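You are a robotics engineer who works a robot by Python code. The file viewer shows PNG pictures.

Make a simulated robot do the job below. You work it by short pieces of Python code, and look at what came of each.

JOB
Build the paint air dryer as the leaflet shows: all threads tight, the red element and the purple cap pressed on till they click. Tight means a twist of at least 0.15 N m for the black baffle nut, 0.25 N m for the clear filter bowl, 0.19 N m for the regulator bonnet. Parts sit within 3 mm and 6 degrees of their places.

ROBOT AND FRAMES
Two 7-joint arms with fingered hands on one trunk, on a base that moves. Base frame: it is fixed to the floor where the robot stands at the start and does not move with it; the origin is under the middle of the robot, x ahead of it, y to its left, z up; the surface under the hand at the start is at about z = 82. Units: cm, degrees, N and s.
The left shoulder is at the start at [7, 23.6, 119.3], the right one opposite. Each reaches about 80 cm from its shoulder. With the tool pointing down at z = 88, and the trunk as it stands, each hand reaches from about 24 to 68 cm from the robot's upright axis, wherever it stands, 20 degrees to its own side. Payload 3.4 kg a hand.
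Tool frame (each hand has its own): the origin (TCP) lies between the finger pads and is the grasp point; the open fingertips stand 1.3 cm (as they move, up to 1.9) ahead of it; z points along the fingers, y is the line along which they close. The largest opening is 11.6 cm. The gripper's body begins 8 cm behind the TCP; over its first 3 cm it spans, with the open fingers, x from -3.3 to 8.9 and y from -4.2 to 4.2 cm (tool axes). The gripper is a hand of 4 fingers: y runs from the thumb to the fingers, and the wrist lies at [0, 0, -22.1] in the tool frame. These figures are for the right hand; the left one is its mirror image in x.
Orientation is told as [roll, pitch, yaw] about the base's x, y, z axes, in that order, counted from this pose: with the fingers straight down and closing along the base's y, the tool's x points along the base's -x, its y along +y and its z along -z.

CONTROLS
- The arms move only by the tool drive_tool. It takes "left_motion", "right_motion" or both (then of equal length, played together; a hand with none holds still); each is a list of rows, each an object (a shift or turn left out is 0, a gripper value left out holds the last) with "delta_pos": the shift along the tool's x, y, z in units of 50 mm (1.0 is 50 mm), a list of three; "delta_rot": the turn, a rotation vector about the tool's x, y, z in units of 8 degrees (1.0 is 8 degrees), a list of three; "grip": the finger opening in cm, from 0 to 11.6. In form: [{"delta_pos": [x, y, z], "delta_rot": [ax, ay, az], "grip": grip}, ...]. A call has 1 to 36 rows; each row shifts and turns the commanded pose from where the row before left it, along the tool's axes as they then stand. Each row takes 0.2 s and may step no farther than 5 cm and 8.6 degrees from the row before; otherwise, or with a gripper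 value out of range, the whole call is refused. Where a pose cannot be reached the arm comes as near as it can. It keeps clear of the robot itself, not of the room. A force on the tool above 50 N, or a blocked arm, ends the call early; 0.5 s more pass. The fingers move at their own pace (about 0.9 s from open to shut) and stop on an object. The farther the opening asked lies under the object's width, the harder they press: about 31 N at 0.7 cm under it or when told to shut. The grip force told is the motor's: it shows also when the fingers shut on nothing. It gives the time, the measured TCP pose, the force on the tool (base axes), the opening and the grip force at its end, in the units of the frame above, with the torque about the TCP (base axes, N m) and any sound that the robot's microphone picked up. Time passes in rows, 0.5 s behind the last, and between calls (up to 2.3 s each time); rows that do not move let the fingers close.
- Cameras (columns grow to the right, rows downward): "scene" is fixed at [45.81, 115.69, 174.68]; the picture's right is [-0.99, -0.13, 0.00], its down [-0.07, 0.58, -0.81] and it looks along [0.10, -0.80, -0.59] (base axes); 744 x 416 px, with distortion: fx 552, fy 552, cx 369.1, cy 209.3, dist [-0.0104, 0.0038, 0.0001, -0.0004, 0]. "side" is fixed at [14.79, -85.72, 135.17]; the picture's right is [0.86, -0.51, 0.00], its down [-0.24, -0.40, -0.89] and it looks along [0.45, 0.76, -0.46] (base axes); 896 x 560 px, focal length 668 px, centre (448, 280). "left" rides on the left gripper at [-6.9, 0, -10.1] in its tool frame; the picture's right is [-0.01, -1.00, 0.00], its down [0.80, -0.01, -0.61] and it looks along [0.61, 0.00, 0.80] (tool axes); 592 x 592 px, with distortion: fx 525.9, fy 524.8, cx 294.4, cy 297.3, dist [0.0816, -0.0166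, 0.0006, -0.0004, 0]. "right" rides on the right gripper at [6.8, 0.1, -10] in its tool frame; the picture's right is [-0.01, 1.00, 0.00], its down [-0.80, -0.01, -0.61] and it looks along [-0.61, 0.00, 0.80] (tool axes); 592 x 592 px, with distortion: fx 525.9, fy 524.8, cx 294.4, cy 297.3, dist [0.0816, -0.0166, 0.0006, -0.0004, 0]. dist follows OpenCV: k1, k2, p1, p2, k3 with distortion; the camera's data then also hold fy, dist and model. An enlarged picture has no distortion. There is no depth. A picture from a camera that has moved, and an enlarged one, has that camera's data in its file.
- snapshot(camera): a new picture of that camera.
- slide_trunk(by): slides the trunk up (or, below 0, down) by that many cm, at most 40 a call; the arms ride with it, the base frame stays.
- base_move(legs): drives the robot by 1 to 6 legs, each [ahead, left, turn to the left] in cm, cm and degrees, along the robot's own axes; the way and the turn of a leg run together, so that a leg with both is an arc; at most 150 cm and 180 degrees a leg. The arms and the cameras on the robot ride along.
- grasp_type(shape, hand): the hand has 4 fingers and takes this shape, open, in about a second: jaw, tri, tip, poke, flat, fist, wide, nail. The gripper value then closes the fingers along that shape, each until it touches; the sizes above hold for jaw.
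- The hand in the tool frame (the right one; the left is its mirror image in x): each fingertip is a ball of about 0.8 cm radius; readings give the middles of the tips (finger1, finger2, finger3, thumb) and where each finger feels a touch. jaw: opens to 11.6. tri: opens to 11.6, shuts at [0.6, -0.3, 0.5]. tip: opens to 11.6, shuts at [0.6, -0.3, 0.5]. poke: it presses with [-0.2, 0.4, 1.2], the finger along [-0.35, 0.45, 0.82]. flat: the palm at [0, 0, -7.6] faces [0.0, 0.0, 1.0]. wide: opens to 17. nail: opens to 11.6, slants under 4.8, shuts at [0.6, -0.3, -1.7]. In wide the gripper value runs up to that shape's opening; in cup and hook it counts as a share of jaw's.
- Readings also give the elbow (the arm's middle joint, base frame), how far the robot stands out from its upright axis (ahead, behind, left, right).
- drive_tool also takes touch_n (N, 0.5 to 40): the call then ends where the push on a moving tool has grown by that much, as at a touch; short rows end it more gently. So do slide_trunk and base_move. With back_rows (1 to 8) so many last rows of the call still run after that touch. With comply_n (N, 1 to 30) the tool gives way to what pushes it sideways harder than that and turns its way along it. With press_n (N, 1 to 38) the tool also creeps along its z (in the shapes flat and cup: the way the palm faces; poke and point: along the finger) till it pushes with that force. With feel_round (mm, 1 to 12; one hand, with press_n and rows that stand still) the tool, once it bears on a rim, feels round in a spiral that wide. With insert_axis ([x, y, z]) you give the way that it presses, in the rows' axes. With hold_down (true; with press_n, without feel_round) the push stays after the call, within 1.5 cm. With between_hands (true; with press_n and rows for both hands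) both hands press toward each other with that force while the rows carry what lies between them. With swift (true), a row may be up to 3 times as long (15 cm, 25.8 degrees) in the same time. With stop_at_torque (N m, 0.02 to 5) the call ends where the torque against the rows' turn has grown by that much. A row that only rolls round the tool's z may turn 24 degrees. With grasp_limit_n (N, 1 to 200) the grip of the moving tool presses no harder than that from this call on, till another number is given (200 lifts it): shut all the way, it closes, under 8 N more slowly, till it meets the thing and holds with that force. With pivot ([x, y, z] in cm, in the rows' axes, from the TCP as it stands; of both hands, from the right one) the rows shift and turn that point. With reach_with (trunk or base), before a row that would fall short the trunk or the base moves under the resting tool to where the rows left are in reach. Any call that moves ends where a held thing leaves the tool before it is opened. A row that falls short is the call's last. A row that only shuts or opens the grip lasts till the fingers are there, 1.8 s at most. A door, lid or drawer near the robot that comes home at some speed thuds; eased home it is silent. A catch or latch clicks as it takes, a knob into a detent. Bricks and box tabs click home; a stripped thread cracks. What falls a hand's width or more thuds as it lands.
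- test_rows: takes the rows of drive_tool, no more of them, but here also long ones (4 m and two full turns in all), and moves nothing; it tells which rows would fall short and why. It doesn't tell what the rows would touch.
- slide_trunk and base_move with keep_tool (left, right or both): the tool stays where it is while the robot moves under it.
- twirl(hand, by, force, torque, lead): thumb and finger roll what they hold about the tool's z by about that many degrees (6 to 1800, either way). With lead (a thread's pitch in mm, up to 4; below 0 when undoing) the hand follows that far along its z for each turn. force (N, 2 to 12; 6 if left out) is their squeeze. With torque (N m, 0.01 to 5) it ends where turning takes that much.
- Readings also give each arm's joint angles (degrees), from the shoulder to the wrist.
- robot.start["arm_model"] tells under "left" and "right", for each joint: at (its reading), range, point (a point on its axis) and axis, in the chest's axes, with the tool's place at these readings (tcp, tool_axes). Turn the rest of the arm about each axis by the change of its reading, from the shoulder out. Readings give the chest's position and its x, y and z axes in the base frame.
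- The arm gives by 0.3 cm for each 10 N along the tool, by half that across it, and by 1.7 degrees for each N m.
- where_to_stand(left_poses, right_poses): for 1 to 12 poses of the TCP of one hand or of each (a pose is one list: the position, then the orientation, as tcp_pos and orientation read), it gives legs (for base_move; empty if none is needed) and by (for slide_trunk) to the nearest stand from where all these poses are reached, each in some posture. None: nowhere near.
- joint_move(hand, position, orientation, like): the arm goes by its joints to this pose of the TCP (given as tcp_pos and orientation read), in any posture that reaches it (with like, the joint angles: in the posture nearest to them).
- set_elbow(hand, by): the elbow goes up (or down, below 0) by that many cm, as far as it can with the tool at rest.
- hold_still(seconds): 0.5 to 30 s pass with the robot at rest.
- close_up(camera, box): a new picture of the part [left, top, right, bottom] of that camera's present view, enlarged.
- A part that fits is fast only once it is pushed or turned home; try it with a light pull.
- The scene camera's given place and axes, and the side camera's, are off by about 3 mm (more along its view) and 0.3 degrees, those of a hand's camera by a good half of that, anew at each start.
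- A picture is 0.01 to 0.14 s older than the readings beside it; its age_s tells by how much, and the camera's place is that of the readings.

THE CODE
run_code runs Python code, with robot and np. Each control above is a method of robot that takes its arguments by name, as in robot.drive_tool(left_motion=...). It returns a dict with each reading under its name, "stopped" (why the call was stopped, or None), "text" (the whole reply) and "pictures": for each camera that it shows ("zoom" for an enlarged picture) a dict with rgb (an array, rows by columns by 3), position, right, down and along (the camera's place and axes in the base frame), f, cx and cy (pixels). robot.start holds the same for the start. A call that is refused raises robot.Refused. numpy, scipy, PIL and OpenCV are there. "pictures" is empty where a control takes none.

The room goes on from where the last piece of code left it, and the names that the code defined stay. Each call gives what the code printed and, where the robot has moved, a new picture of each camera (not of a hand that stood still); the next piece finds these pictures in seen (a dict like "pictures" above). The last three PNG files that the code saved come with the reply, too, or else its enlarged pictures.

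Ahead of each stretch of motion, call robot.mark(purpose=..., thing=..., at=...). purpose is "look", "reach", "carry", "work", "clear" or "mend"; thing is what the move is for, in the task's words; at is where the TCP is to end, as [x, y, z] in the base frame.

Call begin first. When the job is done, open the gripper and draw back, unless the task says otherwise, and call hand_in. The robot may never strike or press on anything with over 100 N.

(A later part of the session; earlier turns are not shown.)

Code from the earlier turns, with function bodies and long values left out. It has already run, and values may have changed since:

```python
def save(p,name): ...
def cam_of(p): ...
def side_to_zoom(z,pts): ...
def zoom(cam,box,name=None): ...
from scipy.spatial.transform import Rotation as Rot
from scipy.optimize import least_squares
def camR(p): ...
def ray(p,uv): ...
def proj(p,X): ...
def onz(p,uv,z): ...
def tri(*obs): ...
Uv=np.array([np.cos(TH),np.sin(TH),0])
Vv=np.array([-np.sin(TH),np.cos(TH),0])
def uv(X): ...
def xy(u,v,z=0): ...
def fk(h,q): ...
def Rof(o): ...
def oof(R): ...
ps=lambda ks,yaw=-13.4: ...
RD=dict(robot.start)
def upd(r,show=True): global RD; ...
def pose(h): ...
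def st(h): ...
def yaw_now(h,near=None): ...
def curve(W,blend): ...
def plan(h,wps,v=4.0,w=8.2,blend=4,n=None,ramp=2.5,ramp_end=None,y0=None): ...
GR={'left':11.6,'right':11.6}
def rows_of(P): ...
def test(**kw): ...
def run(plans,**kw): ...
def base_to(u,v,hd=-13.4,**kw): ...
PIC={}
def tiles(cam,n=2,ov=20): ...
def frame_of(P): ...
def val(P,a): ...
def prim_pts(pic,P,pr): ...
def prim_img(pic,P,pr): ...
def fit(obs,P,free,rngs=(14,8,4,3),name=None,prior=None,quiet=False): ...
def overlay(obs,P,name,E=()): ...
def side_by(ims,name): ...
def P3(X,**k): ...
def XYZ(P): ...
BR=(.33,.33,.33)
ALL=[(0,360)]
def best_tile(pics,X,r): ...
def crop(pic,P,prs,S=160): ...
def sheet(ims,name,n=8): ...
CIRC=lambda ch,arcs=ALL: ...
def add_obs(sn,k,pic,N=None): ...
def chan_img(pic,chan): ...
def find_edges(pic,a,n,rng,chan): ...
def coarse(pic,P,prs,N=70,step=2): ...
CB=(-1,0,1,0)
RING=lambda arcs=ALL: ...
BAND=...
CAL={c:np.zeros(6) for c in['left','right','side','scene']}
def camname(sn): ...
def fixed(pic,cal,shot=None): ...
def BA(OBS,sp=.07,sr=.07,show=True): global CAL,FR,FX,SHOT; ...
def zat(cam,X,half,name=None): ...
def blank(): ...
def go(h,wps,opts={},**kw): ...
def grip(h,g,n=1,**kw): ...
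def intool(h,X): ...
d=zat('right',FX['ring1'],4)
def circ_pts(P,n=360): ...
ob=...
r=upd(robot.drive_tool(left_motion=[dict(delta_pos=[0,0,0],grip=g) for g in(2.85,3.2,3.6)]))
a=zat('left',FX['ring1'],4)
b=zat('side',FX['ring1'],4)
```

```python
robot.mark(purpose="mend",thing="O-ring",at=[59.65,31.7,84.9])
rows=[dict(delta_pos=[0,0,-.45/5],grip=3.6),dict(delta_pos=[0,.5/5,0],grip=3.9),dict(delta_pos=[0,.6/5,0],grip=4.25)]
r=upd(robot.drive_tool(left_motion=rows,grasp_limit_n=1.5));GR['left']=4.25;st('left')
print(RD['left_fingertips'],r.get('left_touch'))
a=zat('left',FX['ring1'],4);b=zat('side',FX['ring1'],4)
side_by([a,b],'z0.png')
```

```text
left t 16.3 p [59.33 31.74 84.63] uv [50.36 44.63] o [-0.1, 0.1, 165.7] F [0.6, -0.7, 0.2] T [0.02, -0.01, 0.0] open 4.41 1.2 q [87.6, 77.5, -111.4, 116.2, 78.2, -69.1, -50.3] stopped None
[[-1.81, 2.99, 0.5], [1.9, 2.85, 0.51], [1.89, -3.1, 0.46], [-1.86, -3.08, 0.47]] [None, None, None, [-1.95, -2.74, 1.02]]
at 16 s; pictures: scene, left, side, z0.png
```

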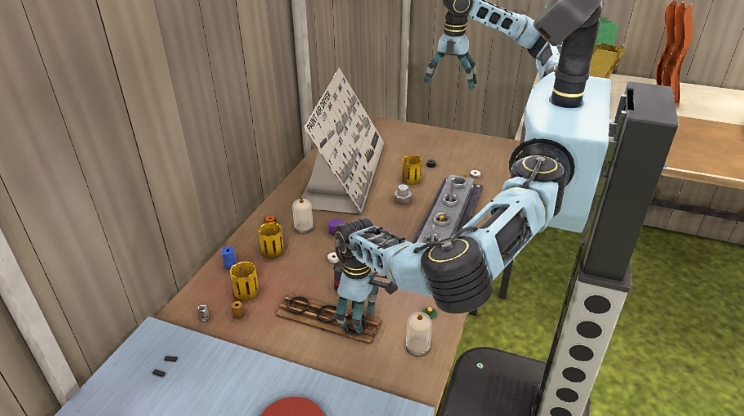

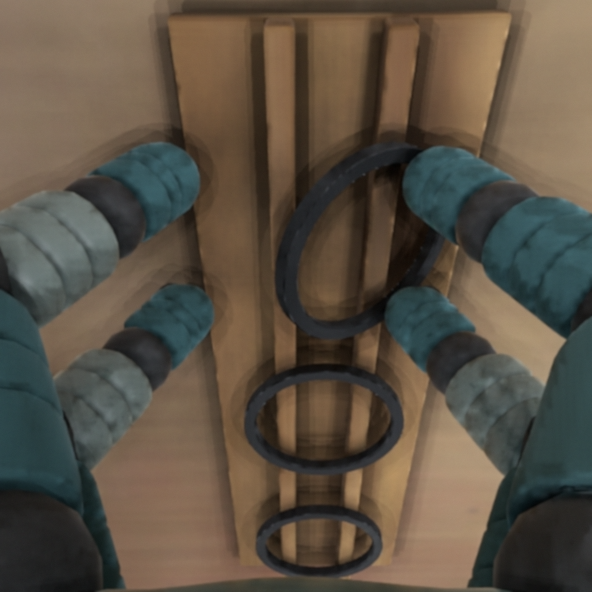

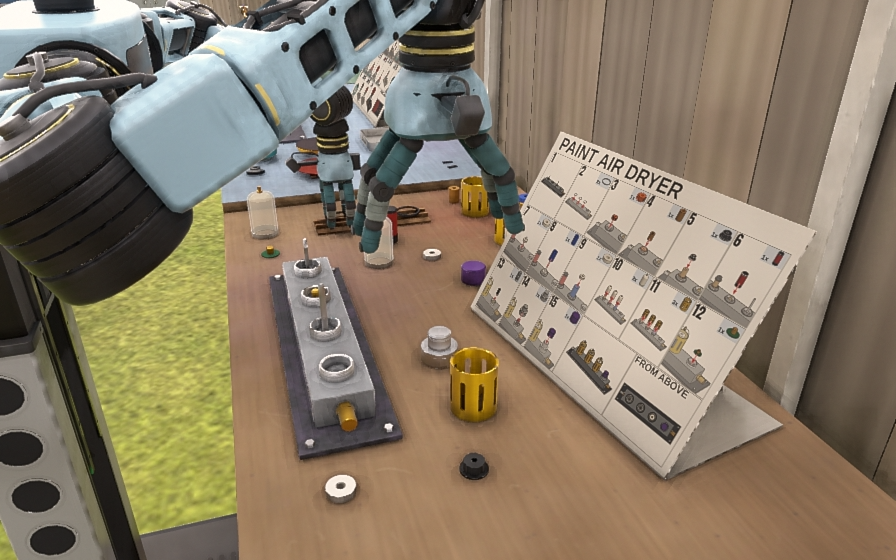

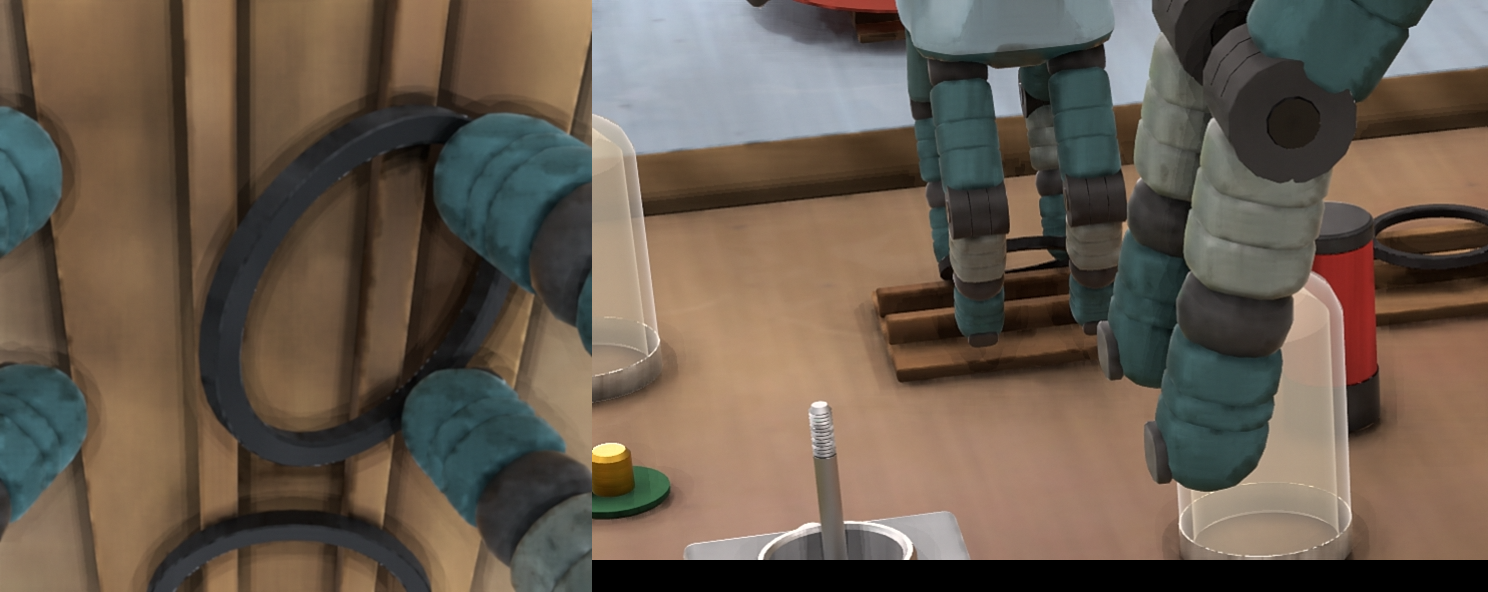

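```python
def fitpts(ob,R,x0s):
    best=None
    for x0 in x0s:
        def res(x):
            P=dict(zip(['x','y','z','rx','ry'],x));P['R']=R;C=circ_pts(P,3000)
            return np.concatenate([[np.linalg.norm(proj(p,C)-q,axis=1).min()/p['f']*np.linalg.norm(p['position']-C[0]) for q in qs] for p,qs in ob])
        r=least_squares(res,x0,diff_step=1e-3,x_scale=[1,1,1,20,20]);print(r.x,round(r.cost,4))
        if best is None or r.cost<best.cost: best=r
    return dict(zip(['x','y','z','rx','ry'],best.x))
ob=[(a,[(420,124),(330,160),(250,255),(222,350),(245,428),(315,447),(380,420),(450,355),(488,290)]),(b,[(430,244),(460,243),(352,266),(440,267)])]
P=fitpts(ob,2.35,[[59.8,33.5,84,-25,0],[59.8,33.5,84,25,0]])
n_=frame_of(P)[1][:,2];print('uv',uv(XYZ(P)),'tool',intool('left',XYZ(P)),'normal uv',uv(n_))
for q in[(190,20),(237,20),(390,20),(445,20),(200,520),(238,520),(345,520),(385,520)]: print(q,uv(onz(a,q,83.47)))
```

```text
[ 59.93  33.43  84.17 -31.12  10.87] 0.0078
[ 59.97  33.45  84.16 -18.45   7.78] 0.5091
uv [50.56 46.41 84.17] tool [ 0.17 -1.78  0.47] normal uv [0.06 0.54 0.84]
(190, 20) [47.28 44.15 83.47]
(237, 20) [47.29 44.68 83.47]
(390, 20) [47.3  46.4  83.47]
(445, 20) [47.31 47.03 83.47]
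(200, 520) [55.21 44.02 83.47]
(238, 520) [55.22 44.64 83.47]
(345, 520) [55.24 46.38 83.47]
(385, 520) [55.25 47.03 83.47]
at 16 s; pictures: none, as the robot has not moved
```

```python
robot.mark(purpose="mend",thing="O-ring",at=list(xy(50.56,46.1,86)))
p=pose('left')[0]
r=go('left',[(p+[0,0,1.2],0,4.25),(xy(50.56,46.1,86.0),0,5.6)],v=.6,blend=.4,ramp=1)
a=zat('left',xy(50.56,46.1,83.63),4)
P=coarse(a,P3(xy(50.56,46.1,83.63),Ro=2.555,Ri=2.15,h=.14),BAND)
P=fit([(a,BAND)],P,['x','y','z'],name='z0.png');print(uv(XYZ(P)),intool('left',XYZ(P)))
```

```text
left t 18.0 p [59.95 33.11 85.87] uv [50.64 46.1 ] o [-0.1, 0.1, 165.7] F [1.5, -0.4, 0.1] T [0.0, 0.0, 0.01] open 5.54 0.1 q [88.5, 79.8, -109.9, 115.8, 79.9, -70.9, -53.6] stopped None
   err [ 0.08 -0.02 -0.13] rows 6
{'x': 59.736, 'y': 32.931, 'z': 83.646, 'Ro': 2.555, 'Ri': 2.15, 'h': 0.14} n 156 med 0.36 in1.5 0.98
[50.48 45.88 83.65] [-0.17  0.23  2.22]
at 18 s; pictures: scene, left, side, z0.png
```

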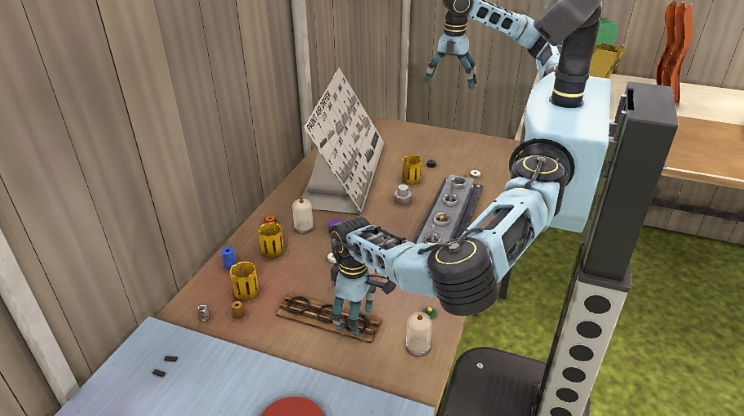

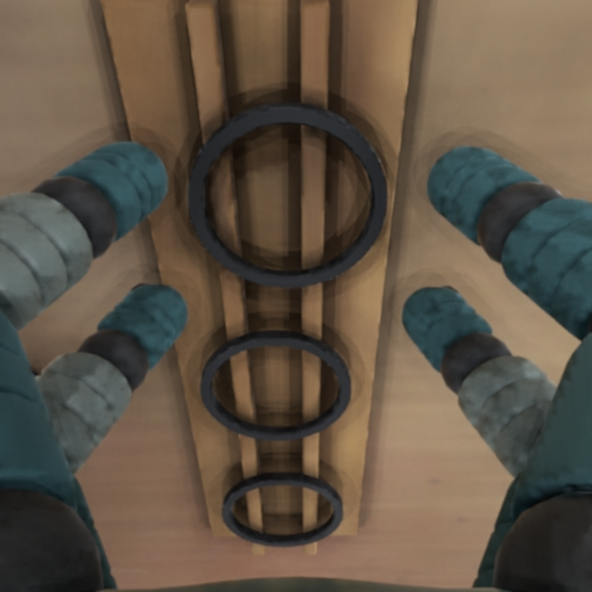

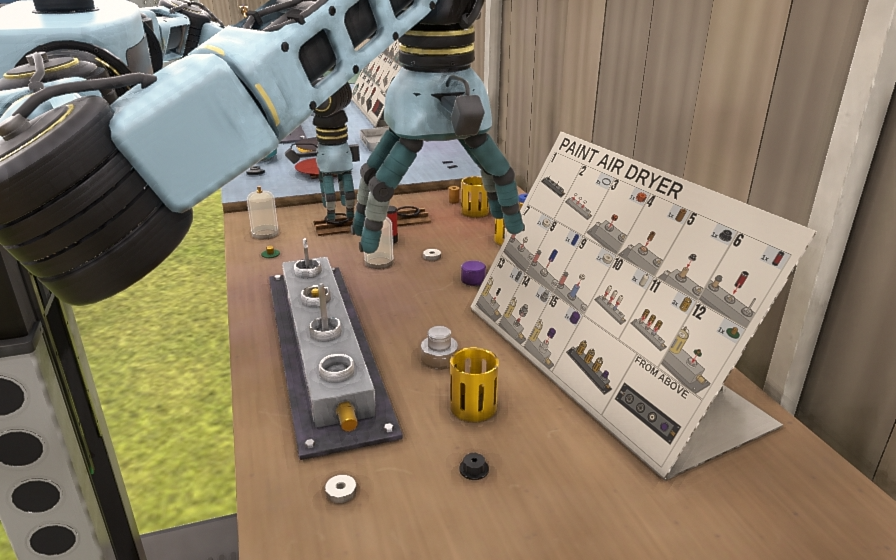

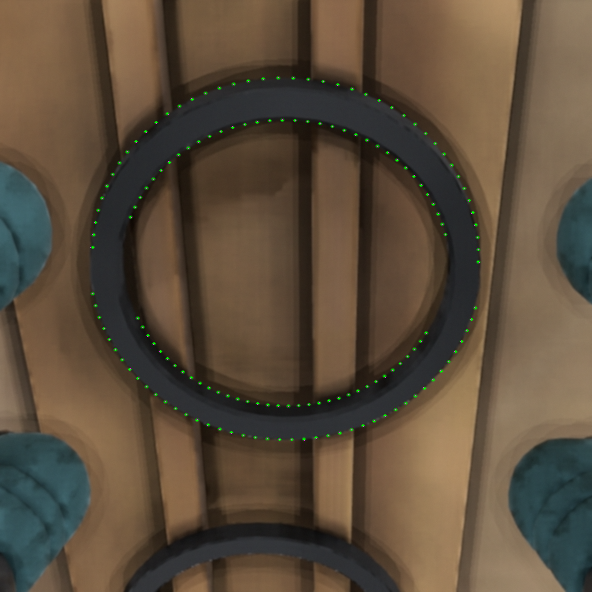

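```python
robot.mark(purpose="reach",thing="O-ring",at=[59.74,32.93,84.1])
r=go('left',[([59.74,32.93,84.12],0,5.0)],v=.8,ramp=1)
r=grip('left',3.65,grasp_limit_n=2);print(r.get('left_touch'))
a=zat('left',XYZ(P),4)
BANDH=[(('circ','Ro','h',[(155,205),(95,105),(255,265)]),CB),(('circ','Ro',lambda P:-P['h'],[(-22,24),(70,86),(-86,-70)]),CB),(('circ','Ri','h',[(-70,70)]),(1,0,-1,0)),(('circ','Ri',lambda P:-P['h'],[(110,250)]),(1,0,-1,0))]
P=fit([(a,BANDH)],{**P,'rx':0,'ry':0},['x','y','z'],name='z0.png');print(uv(XYZ(P)),intool('left',XYZ(P)))
```

```text
left t 19.3 p [59.83 32.93 84.22] uv [50.57 45.9 ] o [-0.1, 0.0, 165.6] F [-0.5, -0.1, -0.2] T [0.0, 0.01, 0.02] open 5.01 0.1 q [86.4, 78.6, -110.8, 114.7, 78.4, -68.4, -52.9] stopped None
   err [0.09 0.   0.1 ] rows 4
left t 20.6 p [59.86 32.9  84.25] uv [50.61 45.88] o [0.3, -0.2, 165.6] F [0.5, -0.4, -1.0] T [-0.02, -0.02, 0.0] open 3.61 1.9 q [86.3, 78.5, -110.6, 114.3, 79.1, -68.4, -53.4] stopped None
  tips [[-1.86, 2.46, 0.45], [1.89, 2.49, 0.37], [1.99, -2.36, 0.45], [-1.8, -2.47, 0.35]]
[[-1.52, 1.9, 0.46], None, None, [-1.55, -1.8, 0.41]]
{'x': 59.79, 'y': 32.962, 'z': 83.604, 'Ro': 2.555, 'Ri': 2.15, 'h': 0.14, 'rx': 0.0, 'ry': 0.0} n 58 med 0.85 in1.5 0.72
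[50.52 45.92 83.6 ] [-0.08 -0.05  0.65]
at 21 s; pictures: scene, left, side, z0.png
```

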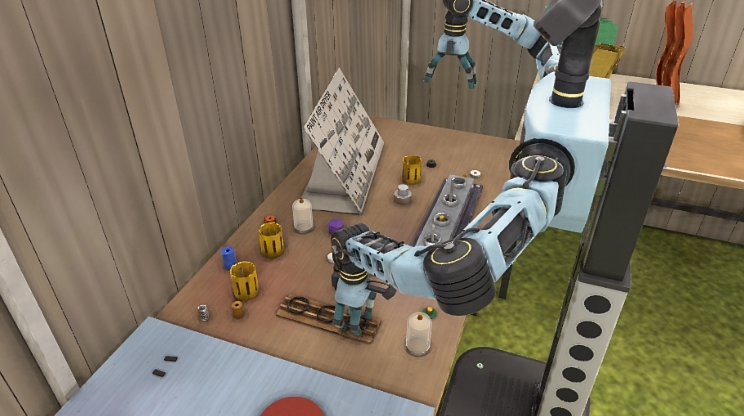

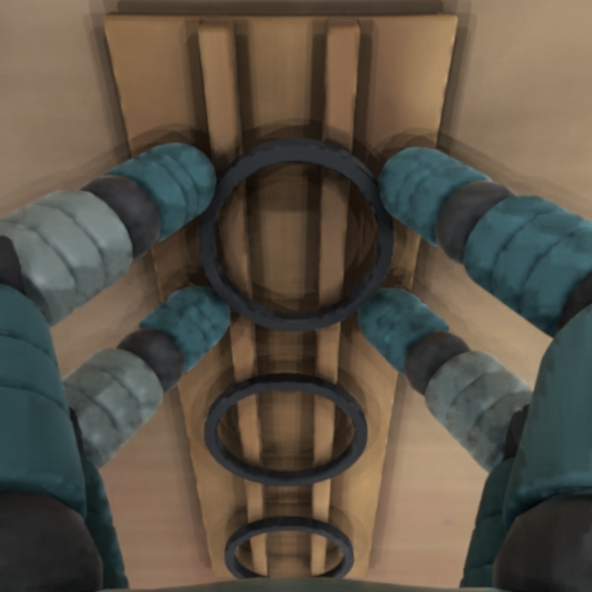

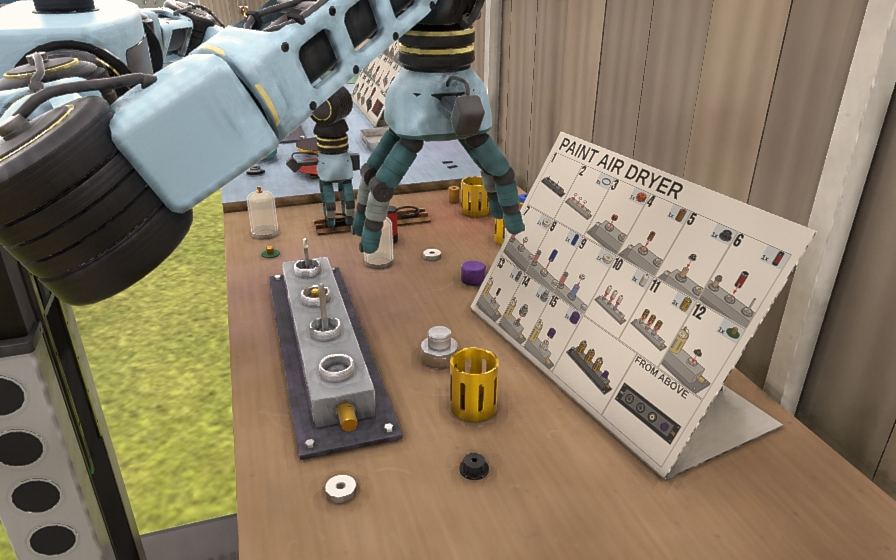

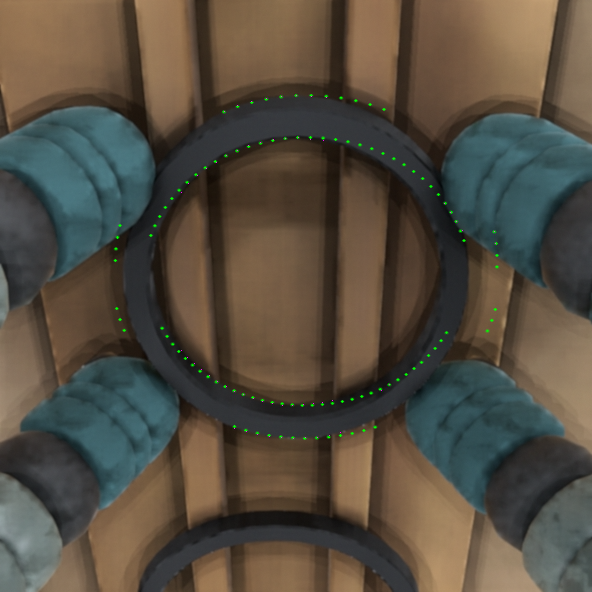

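```python
def add_ell():
    pass
_prim_pts=prim_pts
def prim_pts(pic,P,pr):
    A,B=_prim_pts(pic,P,pr)
    if 'sq' in P:
        X=XYZ(P);d=np.array([np.cos(np.radians(P['sa'])),np.sin(np.radians(P['sa'])),0])
        A=A+np.outer((A-X)@d,d)*(P['sq']-1);B=B+np.outer((B-X)@d,d)*(P['sq']-1)
    return A,B
def fromtool(h,x): p,R=pose(h);return p+R@np.array(x)
def held_ring(name=None,t0=(0,0,.6)):
    X=fromtool('left',t0);a=zat('left',X,3.6)
    P=P3(X,Ro=2.555,Ri=2.15,h=.14,sq=.9,sa=yaw_now('left')+90,rx=0,ry=0)
    prs=[(p,None) for p,c in BANDH] if 0 else BANDH
    P=fit([(a,prs)],P,['x','y','z','sq'],name=name);print('ring in tool',intool('left',XYZ(P)));return P
P=held_ring()
robot.mark(purpose="carry",thing="O-ring",at=[44.32,6.88,88.1])
p=pose('left')[0]
r=go('left',[(p+[0,0,3.5],0)],v=1.2,ramp=1.5);print(r.get('left_touch'))
P=held_ring('z0.png')
```

```text
{'x': 59.781, 'y': 32.826, 'z': 83.573, 'Ro': 2.555, 'Ri': 2.15, 'h': 0.14, 'sq': 0.893, 'sa': 255.6, 'rx': 0.0, 'ry': 0.0} n 108 med 0.36 in1.5 0.95
ring in tool [-0.06  0.09  0.68]
left t 22.2 p [59.69 32.68 86.98] uv [50.49 45.62] o [0.2, -0.1, 165.5] F [-0.8, 0.5, -0.3] T [0.02, -0.02, 0.02] open 3.52 0.1 q [88.5, 80.4, -107.7, 116.9, 80.8, -72.9, -53.6] stopped stopped in row 5 (left hand): the held thing left the tool; the commanded pose is now the measured one
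   err [-0.17 -0.22 -0.77] rows 5
None
{'x': 59.953, 'y': 32.468, 'z': 86.147, 'Ro': 2.555, 'Ri': 2.15, 'h': 0.14, 'sq': 0.991, 'sa': 255.5, 'rx': 0.0, 'ry': 0.0} n 17 med 1.18 in1.5 0.59
ring in tool [0.31 0.14 0.83]
at 22 s; pictures: scene, left, side, z0.png
```

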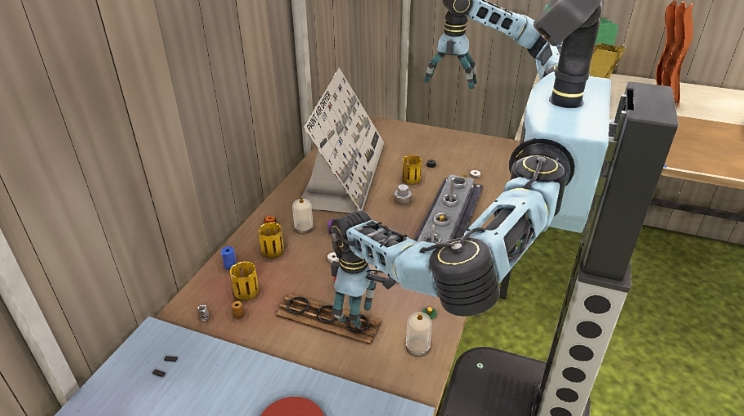

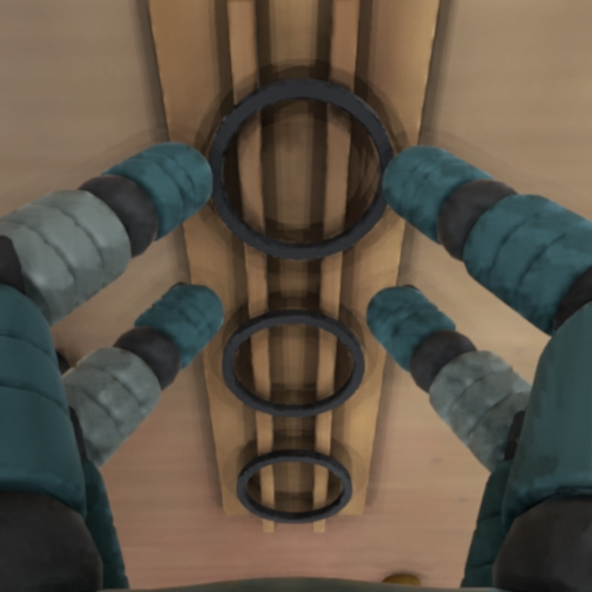

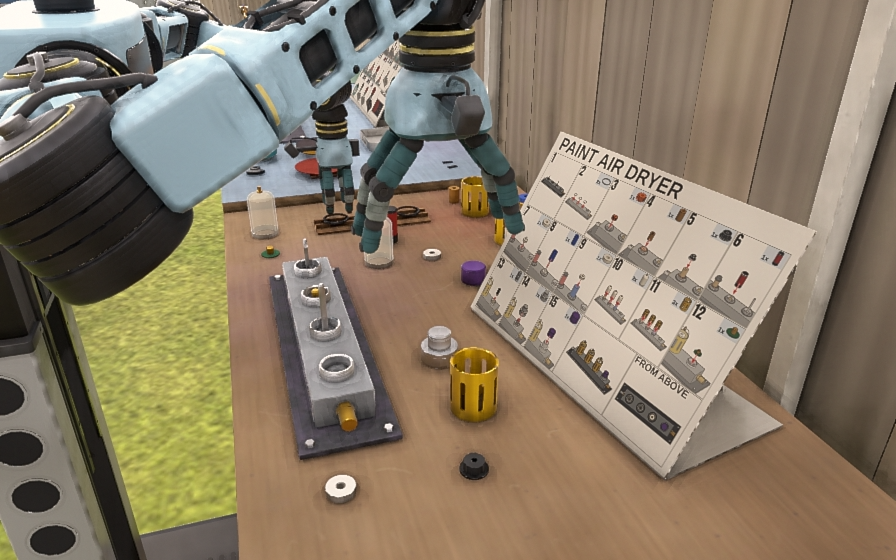

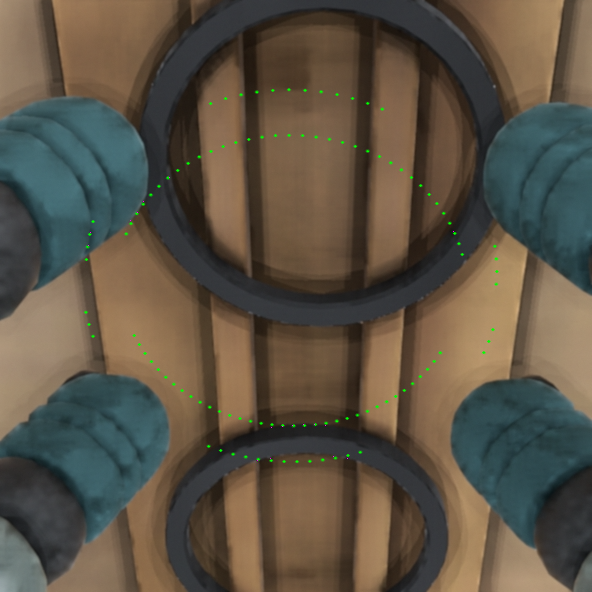

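```python
a=zat('left',xy(50.5,45.6,83.63),4)
P=coarse(a,P3(xy(50.5,45.6,83.63),Ro=2.555,Ri=2.15,h=.14),BAND)
P=fit([(a,BAND)],P,['x','y','z']);print(uv(XYZ(P)),intool('left',XYZ(P)));RING1=XYZ(P)
b=zat('side',xy(47,44,83),3);c=zat('scene',xy(47,44,83),3)
l1=fixed(PIC['ring1_a'][0],CAL['left'])
side_by([b,l1],'z0.png')
side_by([zat('right',xy(41.5,-14,86),6),zat('side',xy(41.5,-14,86),6)],'z1.png')
```

```text
{'x': 59.498, 'y': 32.993, 'z': 83.624, 'Ro': 2.555, 'Ri': 2.15, 'h': 0.14} n 148 med 0.33 in1.5 0.97
[50.23 45.88 83.62] [-0.26 -0.27  3.36]
at 22 s; pictures: z0.png, z1.png
```

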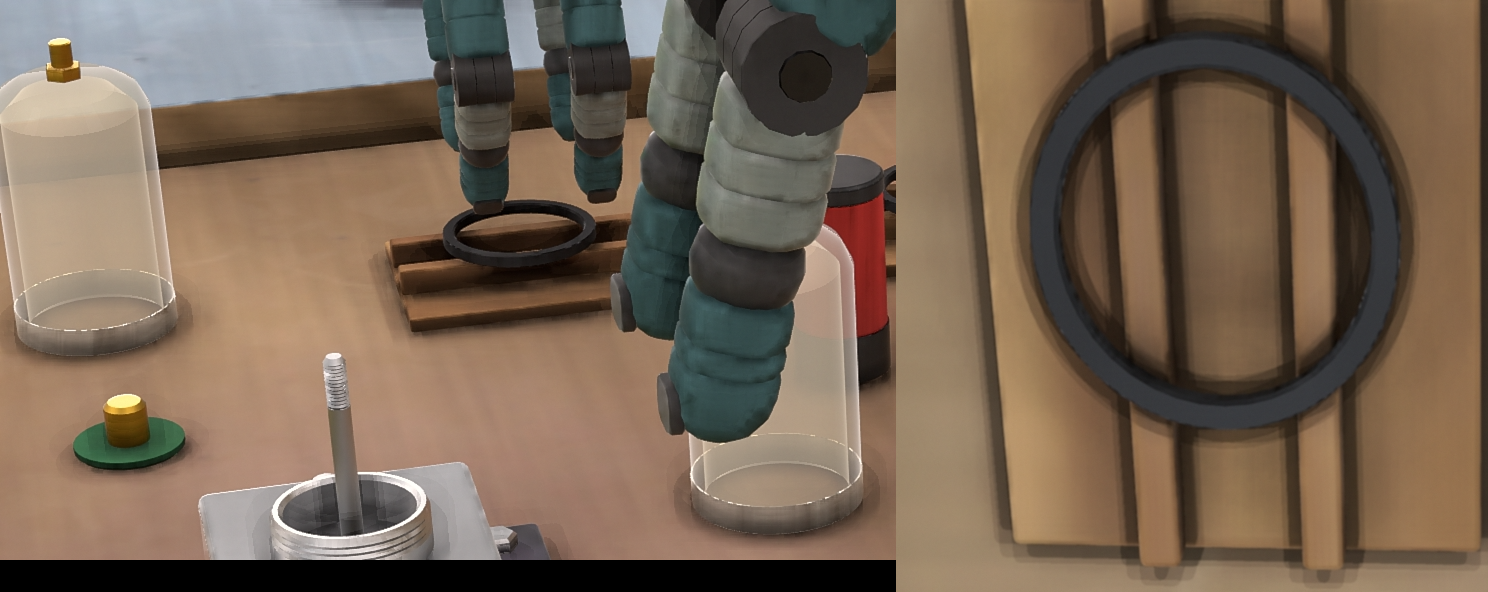

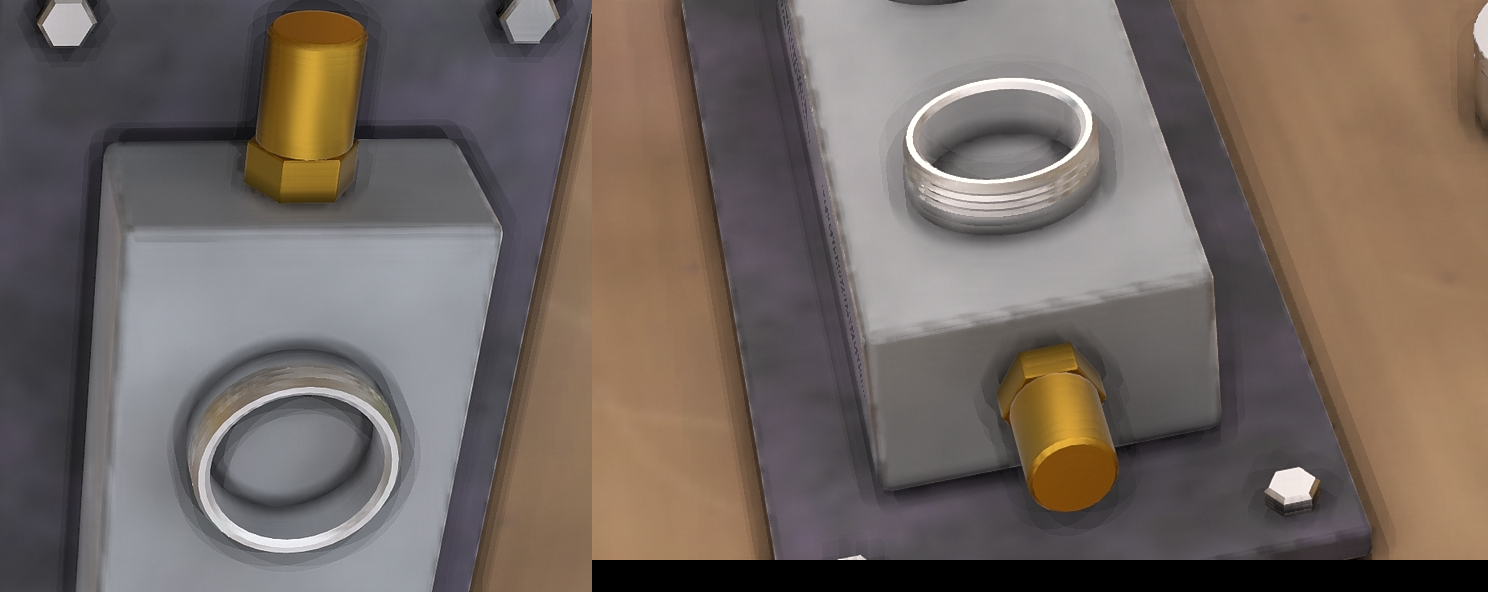

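```python
X,e=tri((b,(411,319)),(l1,(585,551)));print('board top corner',uv(X),e)
def onv(p,q,v):
    o,d=ray(p,q);return o+d*(v-o@Vv)/(d@Vv)
def onu(p,q,u):
    o,d=ray(p,q);return o+d*(u-o@Uv)/(d@Uv)
print('board bottom',uv(onv(b,(412,332),uv(X)[1])))
print('rail top',uv(onv(b,(402,268),44.07)),'rail bottom',uv(onv(b,(404,294),44.07)))
r_=zat('right',xy(41.5,-14,86),6);s_=zat('side',xy(41.5,-14,86),6)
for q1,q2 in[((125,232),(620,272)),((500,230),(277,340))]:
    X,e=tri((r_,q1),(s_,q2));print('manifold top',uv(X),e)
for q1,q2 in[((112,142),(628,424)),((452,140),(293,489))]:
    X,e=tri((r_,q1),(s_,q2));print('manifold bottom',uv(X),e)
P=P3(FX['P4'],R=2.0,Ri=1.75,zb=-1.5,Rt=2.1)
P=fit([(s_,[(('circ','R',0,ALL),BR),(('side','Rt',-.3,-.9,(1,-1)),None)])],P,['x','y','Rt'])
overlay([(s_,[(('circ','R',0,ALL),BR),(('circ','Rt',-1.2,[(-90,90)]),BR),(('circ','Rt',-1.6,[(-90,90)]),BR),(('circ',1.75,-1.4,[(120,240)]),BR)])],P,'z0.png')
```

```text
board top corner [46.04 41.95 82.59] [0.06 0.06]
board bottom [45.98 41.95 82.15]
rail top [46.06 44.07 83.55] rail bottom [46.04 44.07 82.62]
manifold top [ 45.19 -16.24  87.04] [0.01 0.01]
manifold top [ 37.99 -16.17  86.88] [0.04 0.04]
manifold bottom [ 45.12 -16.3   83.08] [0.04 0.04]
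manifold bottom [ 38.01 -16.21  82.98] [0. 0.]
{'x': 37.749, 'y': -20.846, 'z': 88.284, 'R': 2.0, 'Ri': 1.75, 'zb': -1.5, 'Rt': 2.09} n 130 med 0.12 in1.5 0.92
at 22 s; pictures: z0.png
```

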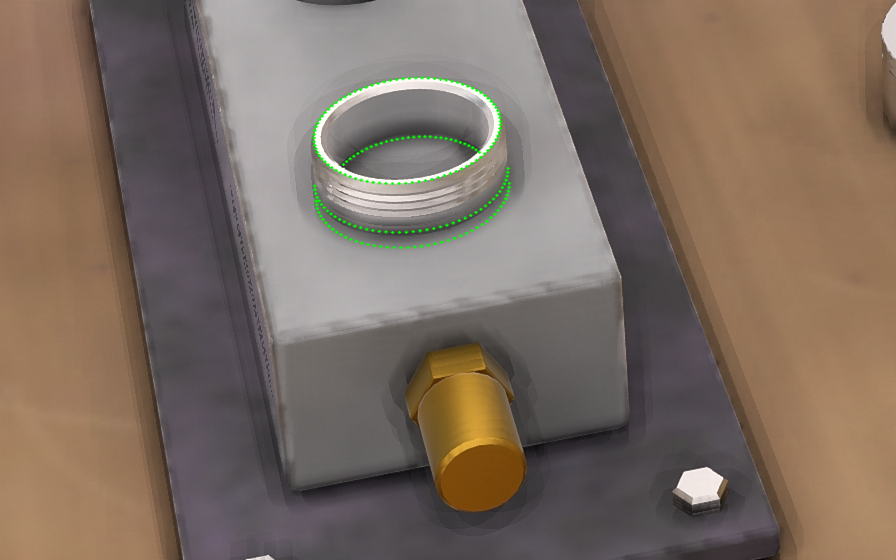

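```python
robot.mark(purpose="mend",thing="O-ring",at=list(xy(50.23,45.65,83.9)))
r=go('left',[(xy(50.23,45.65,85.3),0,5.3),(xy(50.23,45.65,83.83),0,5.3)],v=.9,ramp=1,blend=.5)
print(RD['left_fingertips'])
a=zat('left',RING1,4)
P=fit([(a,BAND)],P3(RING1,Ro=2.555,Ri=2.15,h=.14),['x','y','z']);print(uv(XYZ(P)),intool('left',XYZ(P)))
t=intool('left',XYZ(P))
if 0.05<t[2]<0.42 and abs(t[0])<.2:
    r=grip('left',3.6,grasp_limit_n=2);print(r.get('left_touch'))
    P=held_ring('z0.png',t0=(0,0,t[2]))
else: blank()
```

```text
left t 23.7 p [59.65 32.94 83.84] uv [50.39 45.87] o [0.2, -0.1, 165.5] F [-0.4, -0.7, 0.6] T [0.01, 0.01, -0.02] open 5.18 0.0 q [84.6, 78.8, -109.4, 114.8, 78.2, -68.1, -53.0] stopped None
   err [0.21 0.17 0.01] rows 5
[[-1.85, 3.45, 0.44], [1.85, 3.37, 0.48], [1.93, -3.38, 0.54], [-1.8, -3.37, 0.44]]
{'x': 59.414, 'y': 32.994, 'z': 83.616, 'Ro': 2.555, 'Ri': 2.15, 'h': 0.14} n 156 med 0.26 in1.5 0.98
[50.15 45.87 83.62] [-0.24  0.01  0.22]
at 24 s; pictures: scene, left, side, n.png
```

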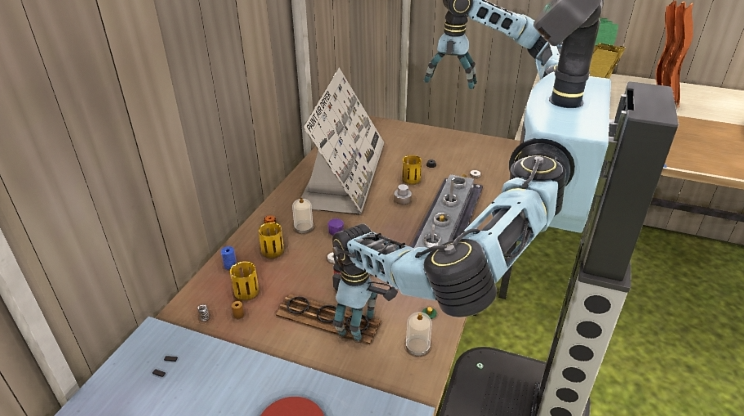

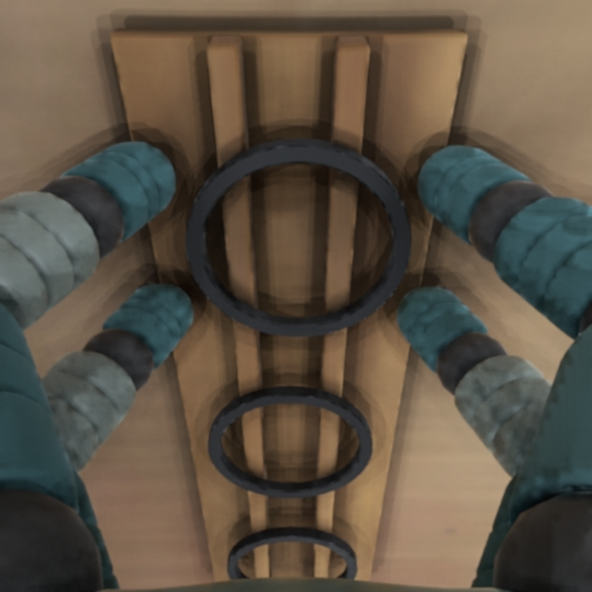

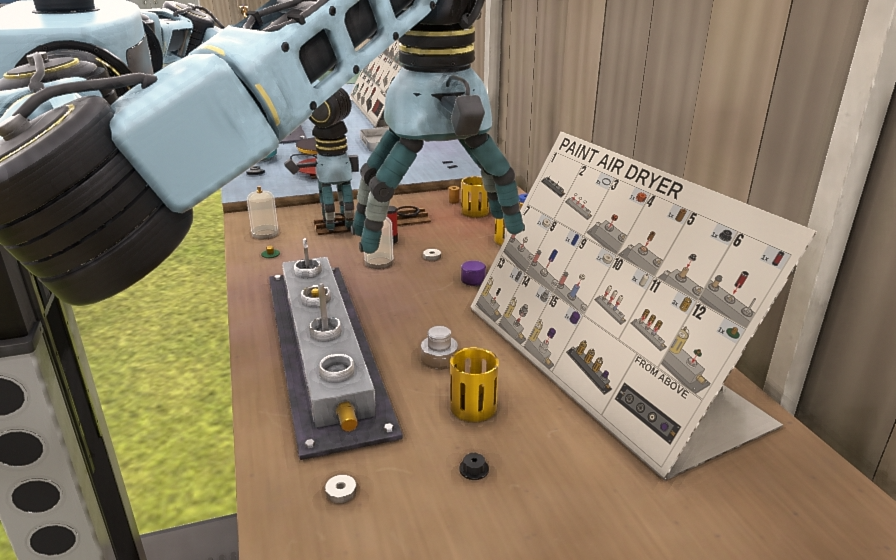

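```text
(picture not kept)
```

```python
r=upd(robot.drive_tool(left_motion=[dict(delta_pos=[-.22/5,.15/5,0],grip=4.7),dict(delta_pos=[0,0,0],grip=3.6)],grasp_limit_n=2));GR['left']=3.6;st('left')
print(RD['left_fingertips'],r.get('left_touch'))
P=held_ring('z0.png',t0=(0,0,.2))
```

```text
left t 25.3 p [59.25 32.84 83.99] uv [50.03 45.68] o [0.2, -0.1, 165.5] F [-0.4, -0.2, 0.2] T [0.03, 0.02, 0.01] open 3.3 0.8 q [84.6, 79.1, -109.4, 115.4, 77.9, -68.2, -52.7] stopped None
[[-1.96, 2.54, 0.41], [1.89, 2.38, 0.32], [1.86, -2.43, 0.4], [-1.72, -2.37, 0.52]] [None, [1.51, 1.75, 0.37], [1.46, -1.7, 0.35], None]
{'x': 59.423, 'y': 32.799, 'z': 83.784, 'Ro': 2.555, 'Ri': 2.15, 'h': 0.14, 'sq': 0.868, 'sa': 255.5, 'rx': 0.0, 'ry': 0.0} n 109 med 0.64 in1.5 0.9
ring in tool [ 0.18 -0.    0.21]
at 25 s; pictures: scene, left, side, z0.png
```

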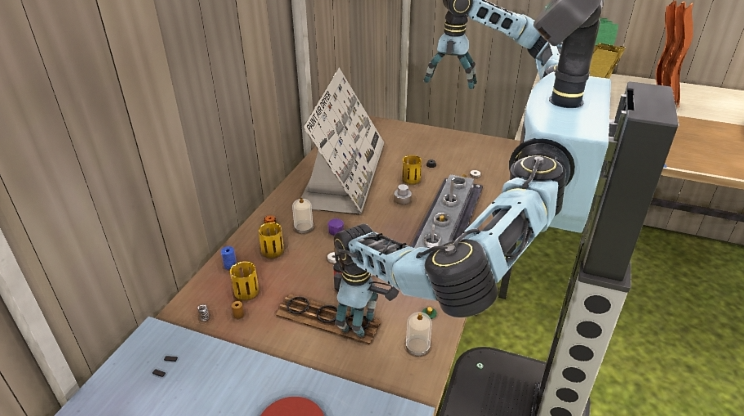

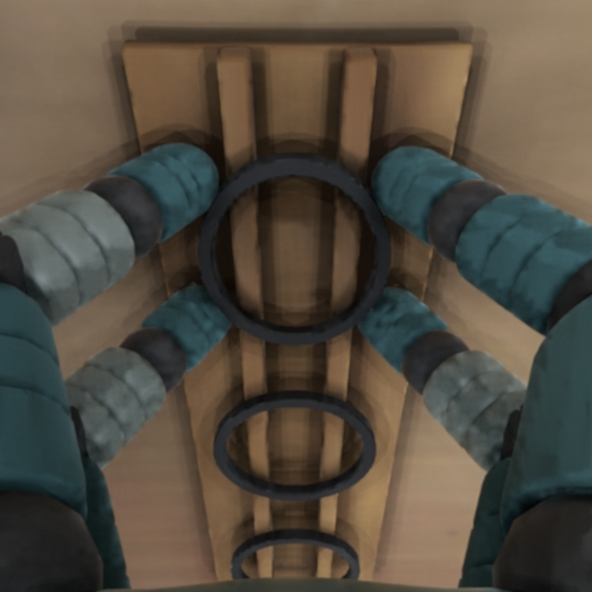

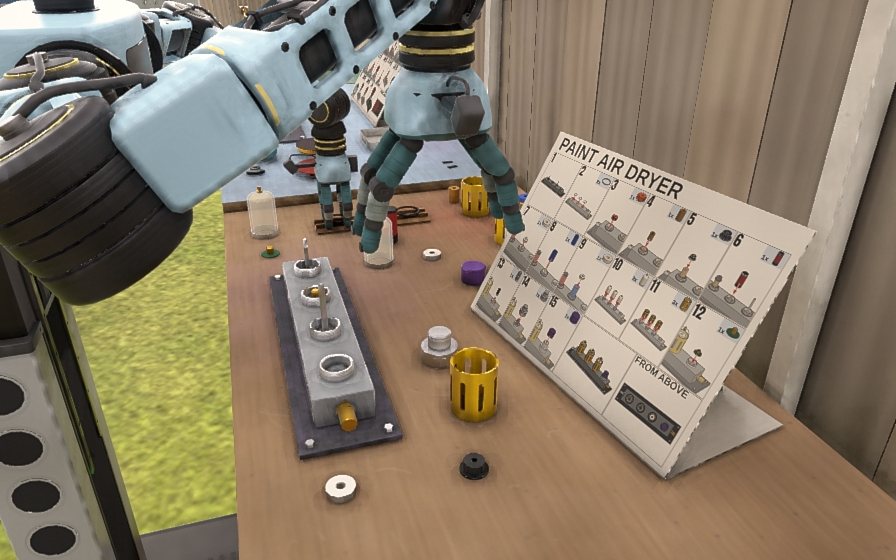

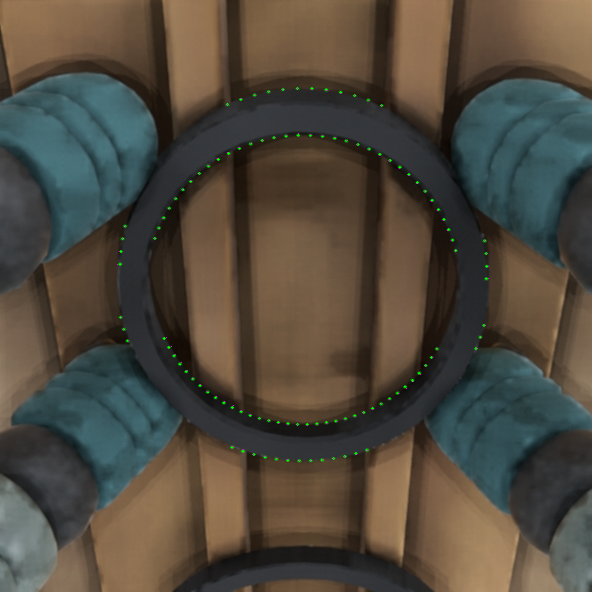

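```python
robot.mark(purpose="carry",thing="O-ring",at=[44.32,6.88,88.3])
p=pose('left')[0]
r=go('left',[(p+[0,0,4],0)],v=1.5,ramp=1.5);print(RD['left_fingertips'],r.get('left_touch'))
P=held_ring('z0.png',t0=(0.1,0,.15))
```

```text
left t 27.0 p [59.33 32.73 87.84] uv [50.13 45.59] o [-0.4, 0.2, 165.5] F [0.6, 0.6, -0.9] T [-0.03, -0.02, 0.04] open 3.49 0.0 q [87.8, 81.7, -105.6, 119.1, 80.4, -74.7, -52.7] stopped None
   err [ 0.08 -0.11 -0.15] rows 5
[[-1.96, 2.54, 0.41], [1.98, 2.46, 0.4], [1.86, -2.43, 0.4], [-1.79, -2.46, 0.44]] None
numpy/_core/fromnumeric.py:3860: RuntimeWarning: Mean of empty slice.
  return _methods._mean(a, axis=axis, dtype=dtype,
numpy/_core/_methods.py:144: RuntimeWarning: invalid value encountered in scalar divide
  ret = ret.dtype.type(ret / rcount)
<string>:72: RuntimeWarning: Mean of empty slice.
{'x': 52.911, 'y': 34.149, 'z': 56.388, 'Ro': 2.555, 'Ri': 2.15, 'h': 0.14, 'sq': 0.782, 'sa': 255.5, 'rx': 0.0, 'ry': 0.0} n 0 med nan in1.5 nan
ring in tool [-6.68  0.45 31.43]
at 27 s; pictures: scene, left, side, z0.png
```

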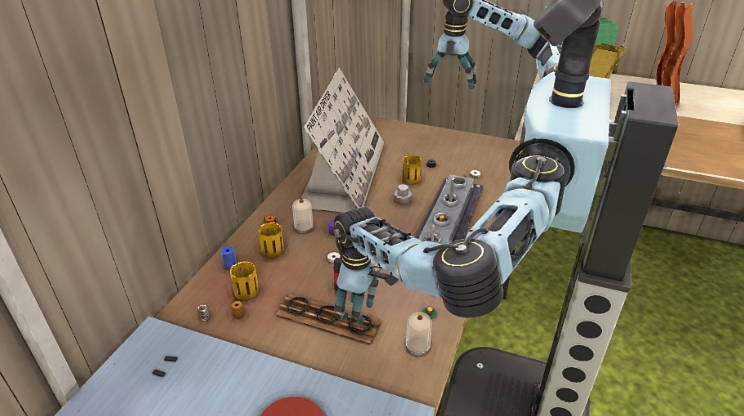

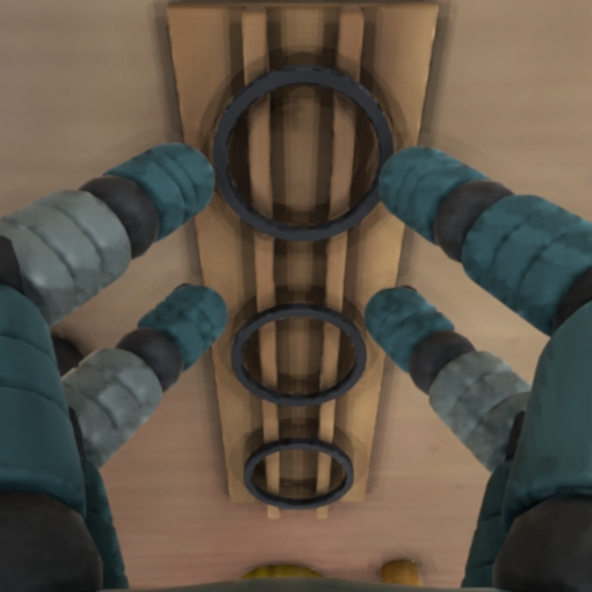

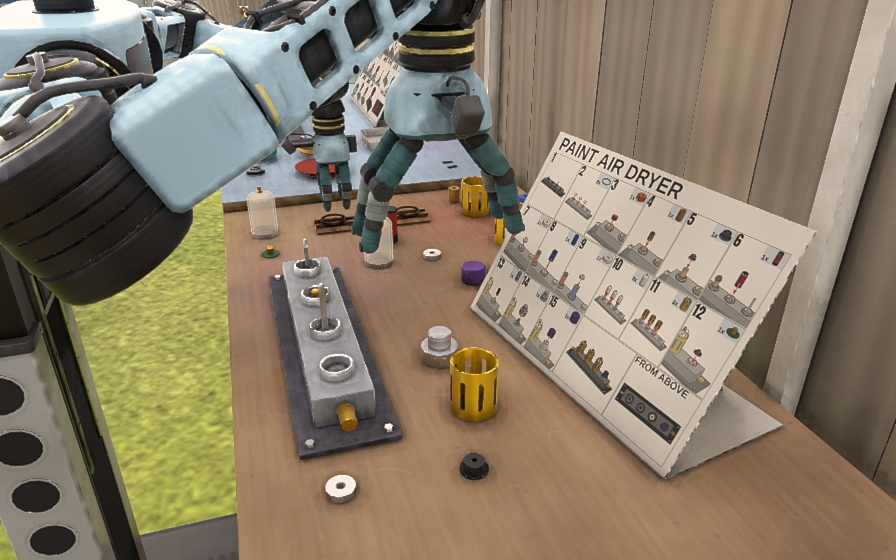

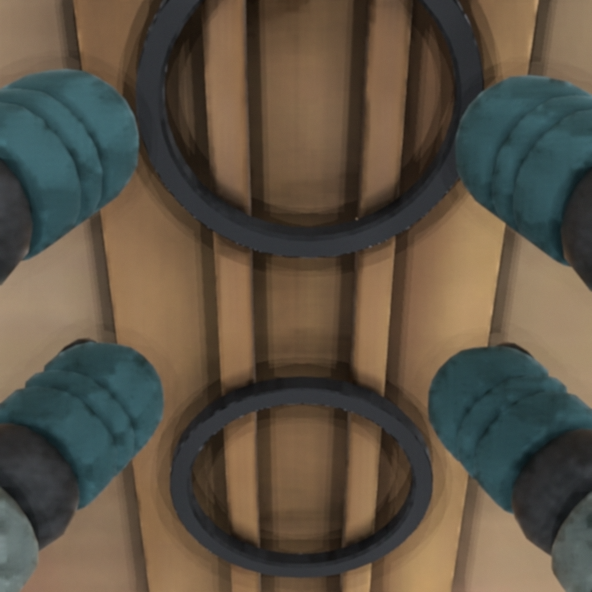

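```python
print([r_['grip'] for r_ in rows_of(plan('left',[(pose('left')[0]+[0,0,4],0)],v=1.5,ramp=1.5))])
def rows_of(P):
    rows=[];g=np.round([p[2] for p in P],2);last=g[0]
    for i,((pa,Ra,ga),(pb,Rb,gb)) in enumerate(zip(P[:-1],P[1:])):
        row=dict(delta_pos=[float(x) for x in Ra.T@(pb-pa)/5],delta_rot=[float(x) for x in np.degrees(Rot.from_matrix(Ra.T@Rb).as_rotvec())/8])
        gi=g[i+1];d=gi-last
        if abs(d)>1e-6:
            j=i+1
            while j+1<len(g) and (g[j+1]-g[j])*d>1e-6: j+=1
            if abs(g[j]-gi)<.4: gi=g[j]; g[i+1:j+1]=gi; row['grip']=float(gi);last=gi
            elif abs(d)>=.5: row['grip']=float(gi);last=gi
        rows.append(row)
    return rows
a=zat('left',RING1,4)
P=coarse(a,P3(RING1,Ro=2.555,Ri=2.15,h=.14),BAND)
P=fit([(a,BAND)],P,['x','y','z']);print(uv(XYZ(P)),intool('left',XYZ(P)));RING1=XYZ(P)
print([r_.get('grip') for r_ in rows_of(plan('left',[(RING1+[0,0,2.2],0,5.2),(RING1+[0,0,.25],0)],v=.9,ramp=1,blend=.5))])
blank()
```

```text
[3.6, 3.6, 3.6, 3.6, 3.6]
{'x': 58.949, 'y': 32.978, 'z': 83.639, 'Ro': 2.555, 'Ri': 2.15, 'h': 0.14} n 150 med 0.26 in1.5 0.99
[49.7  45.74 83.64] [-0.45 -0.12  4.2 ]
[None, 4.54, 5.2, None, None, None]
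at 27 s; pictures: n.png
```

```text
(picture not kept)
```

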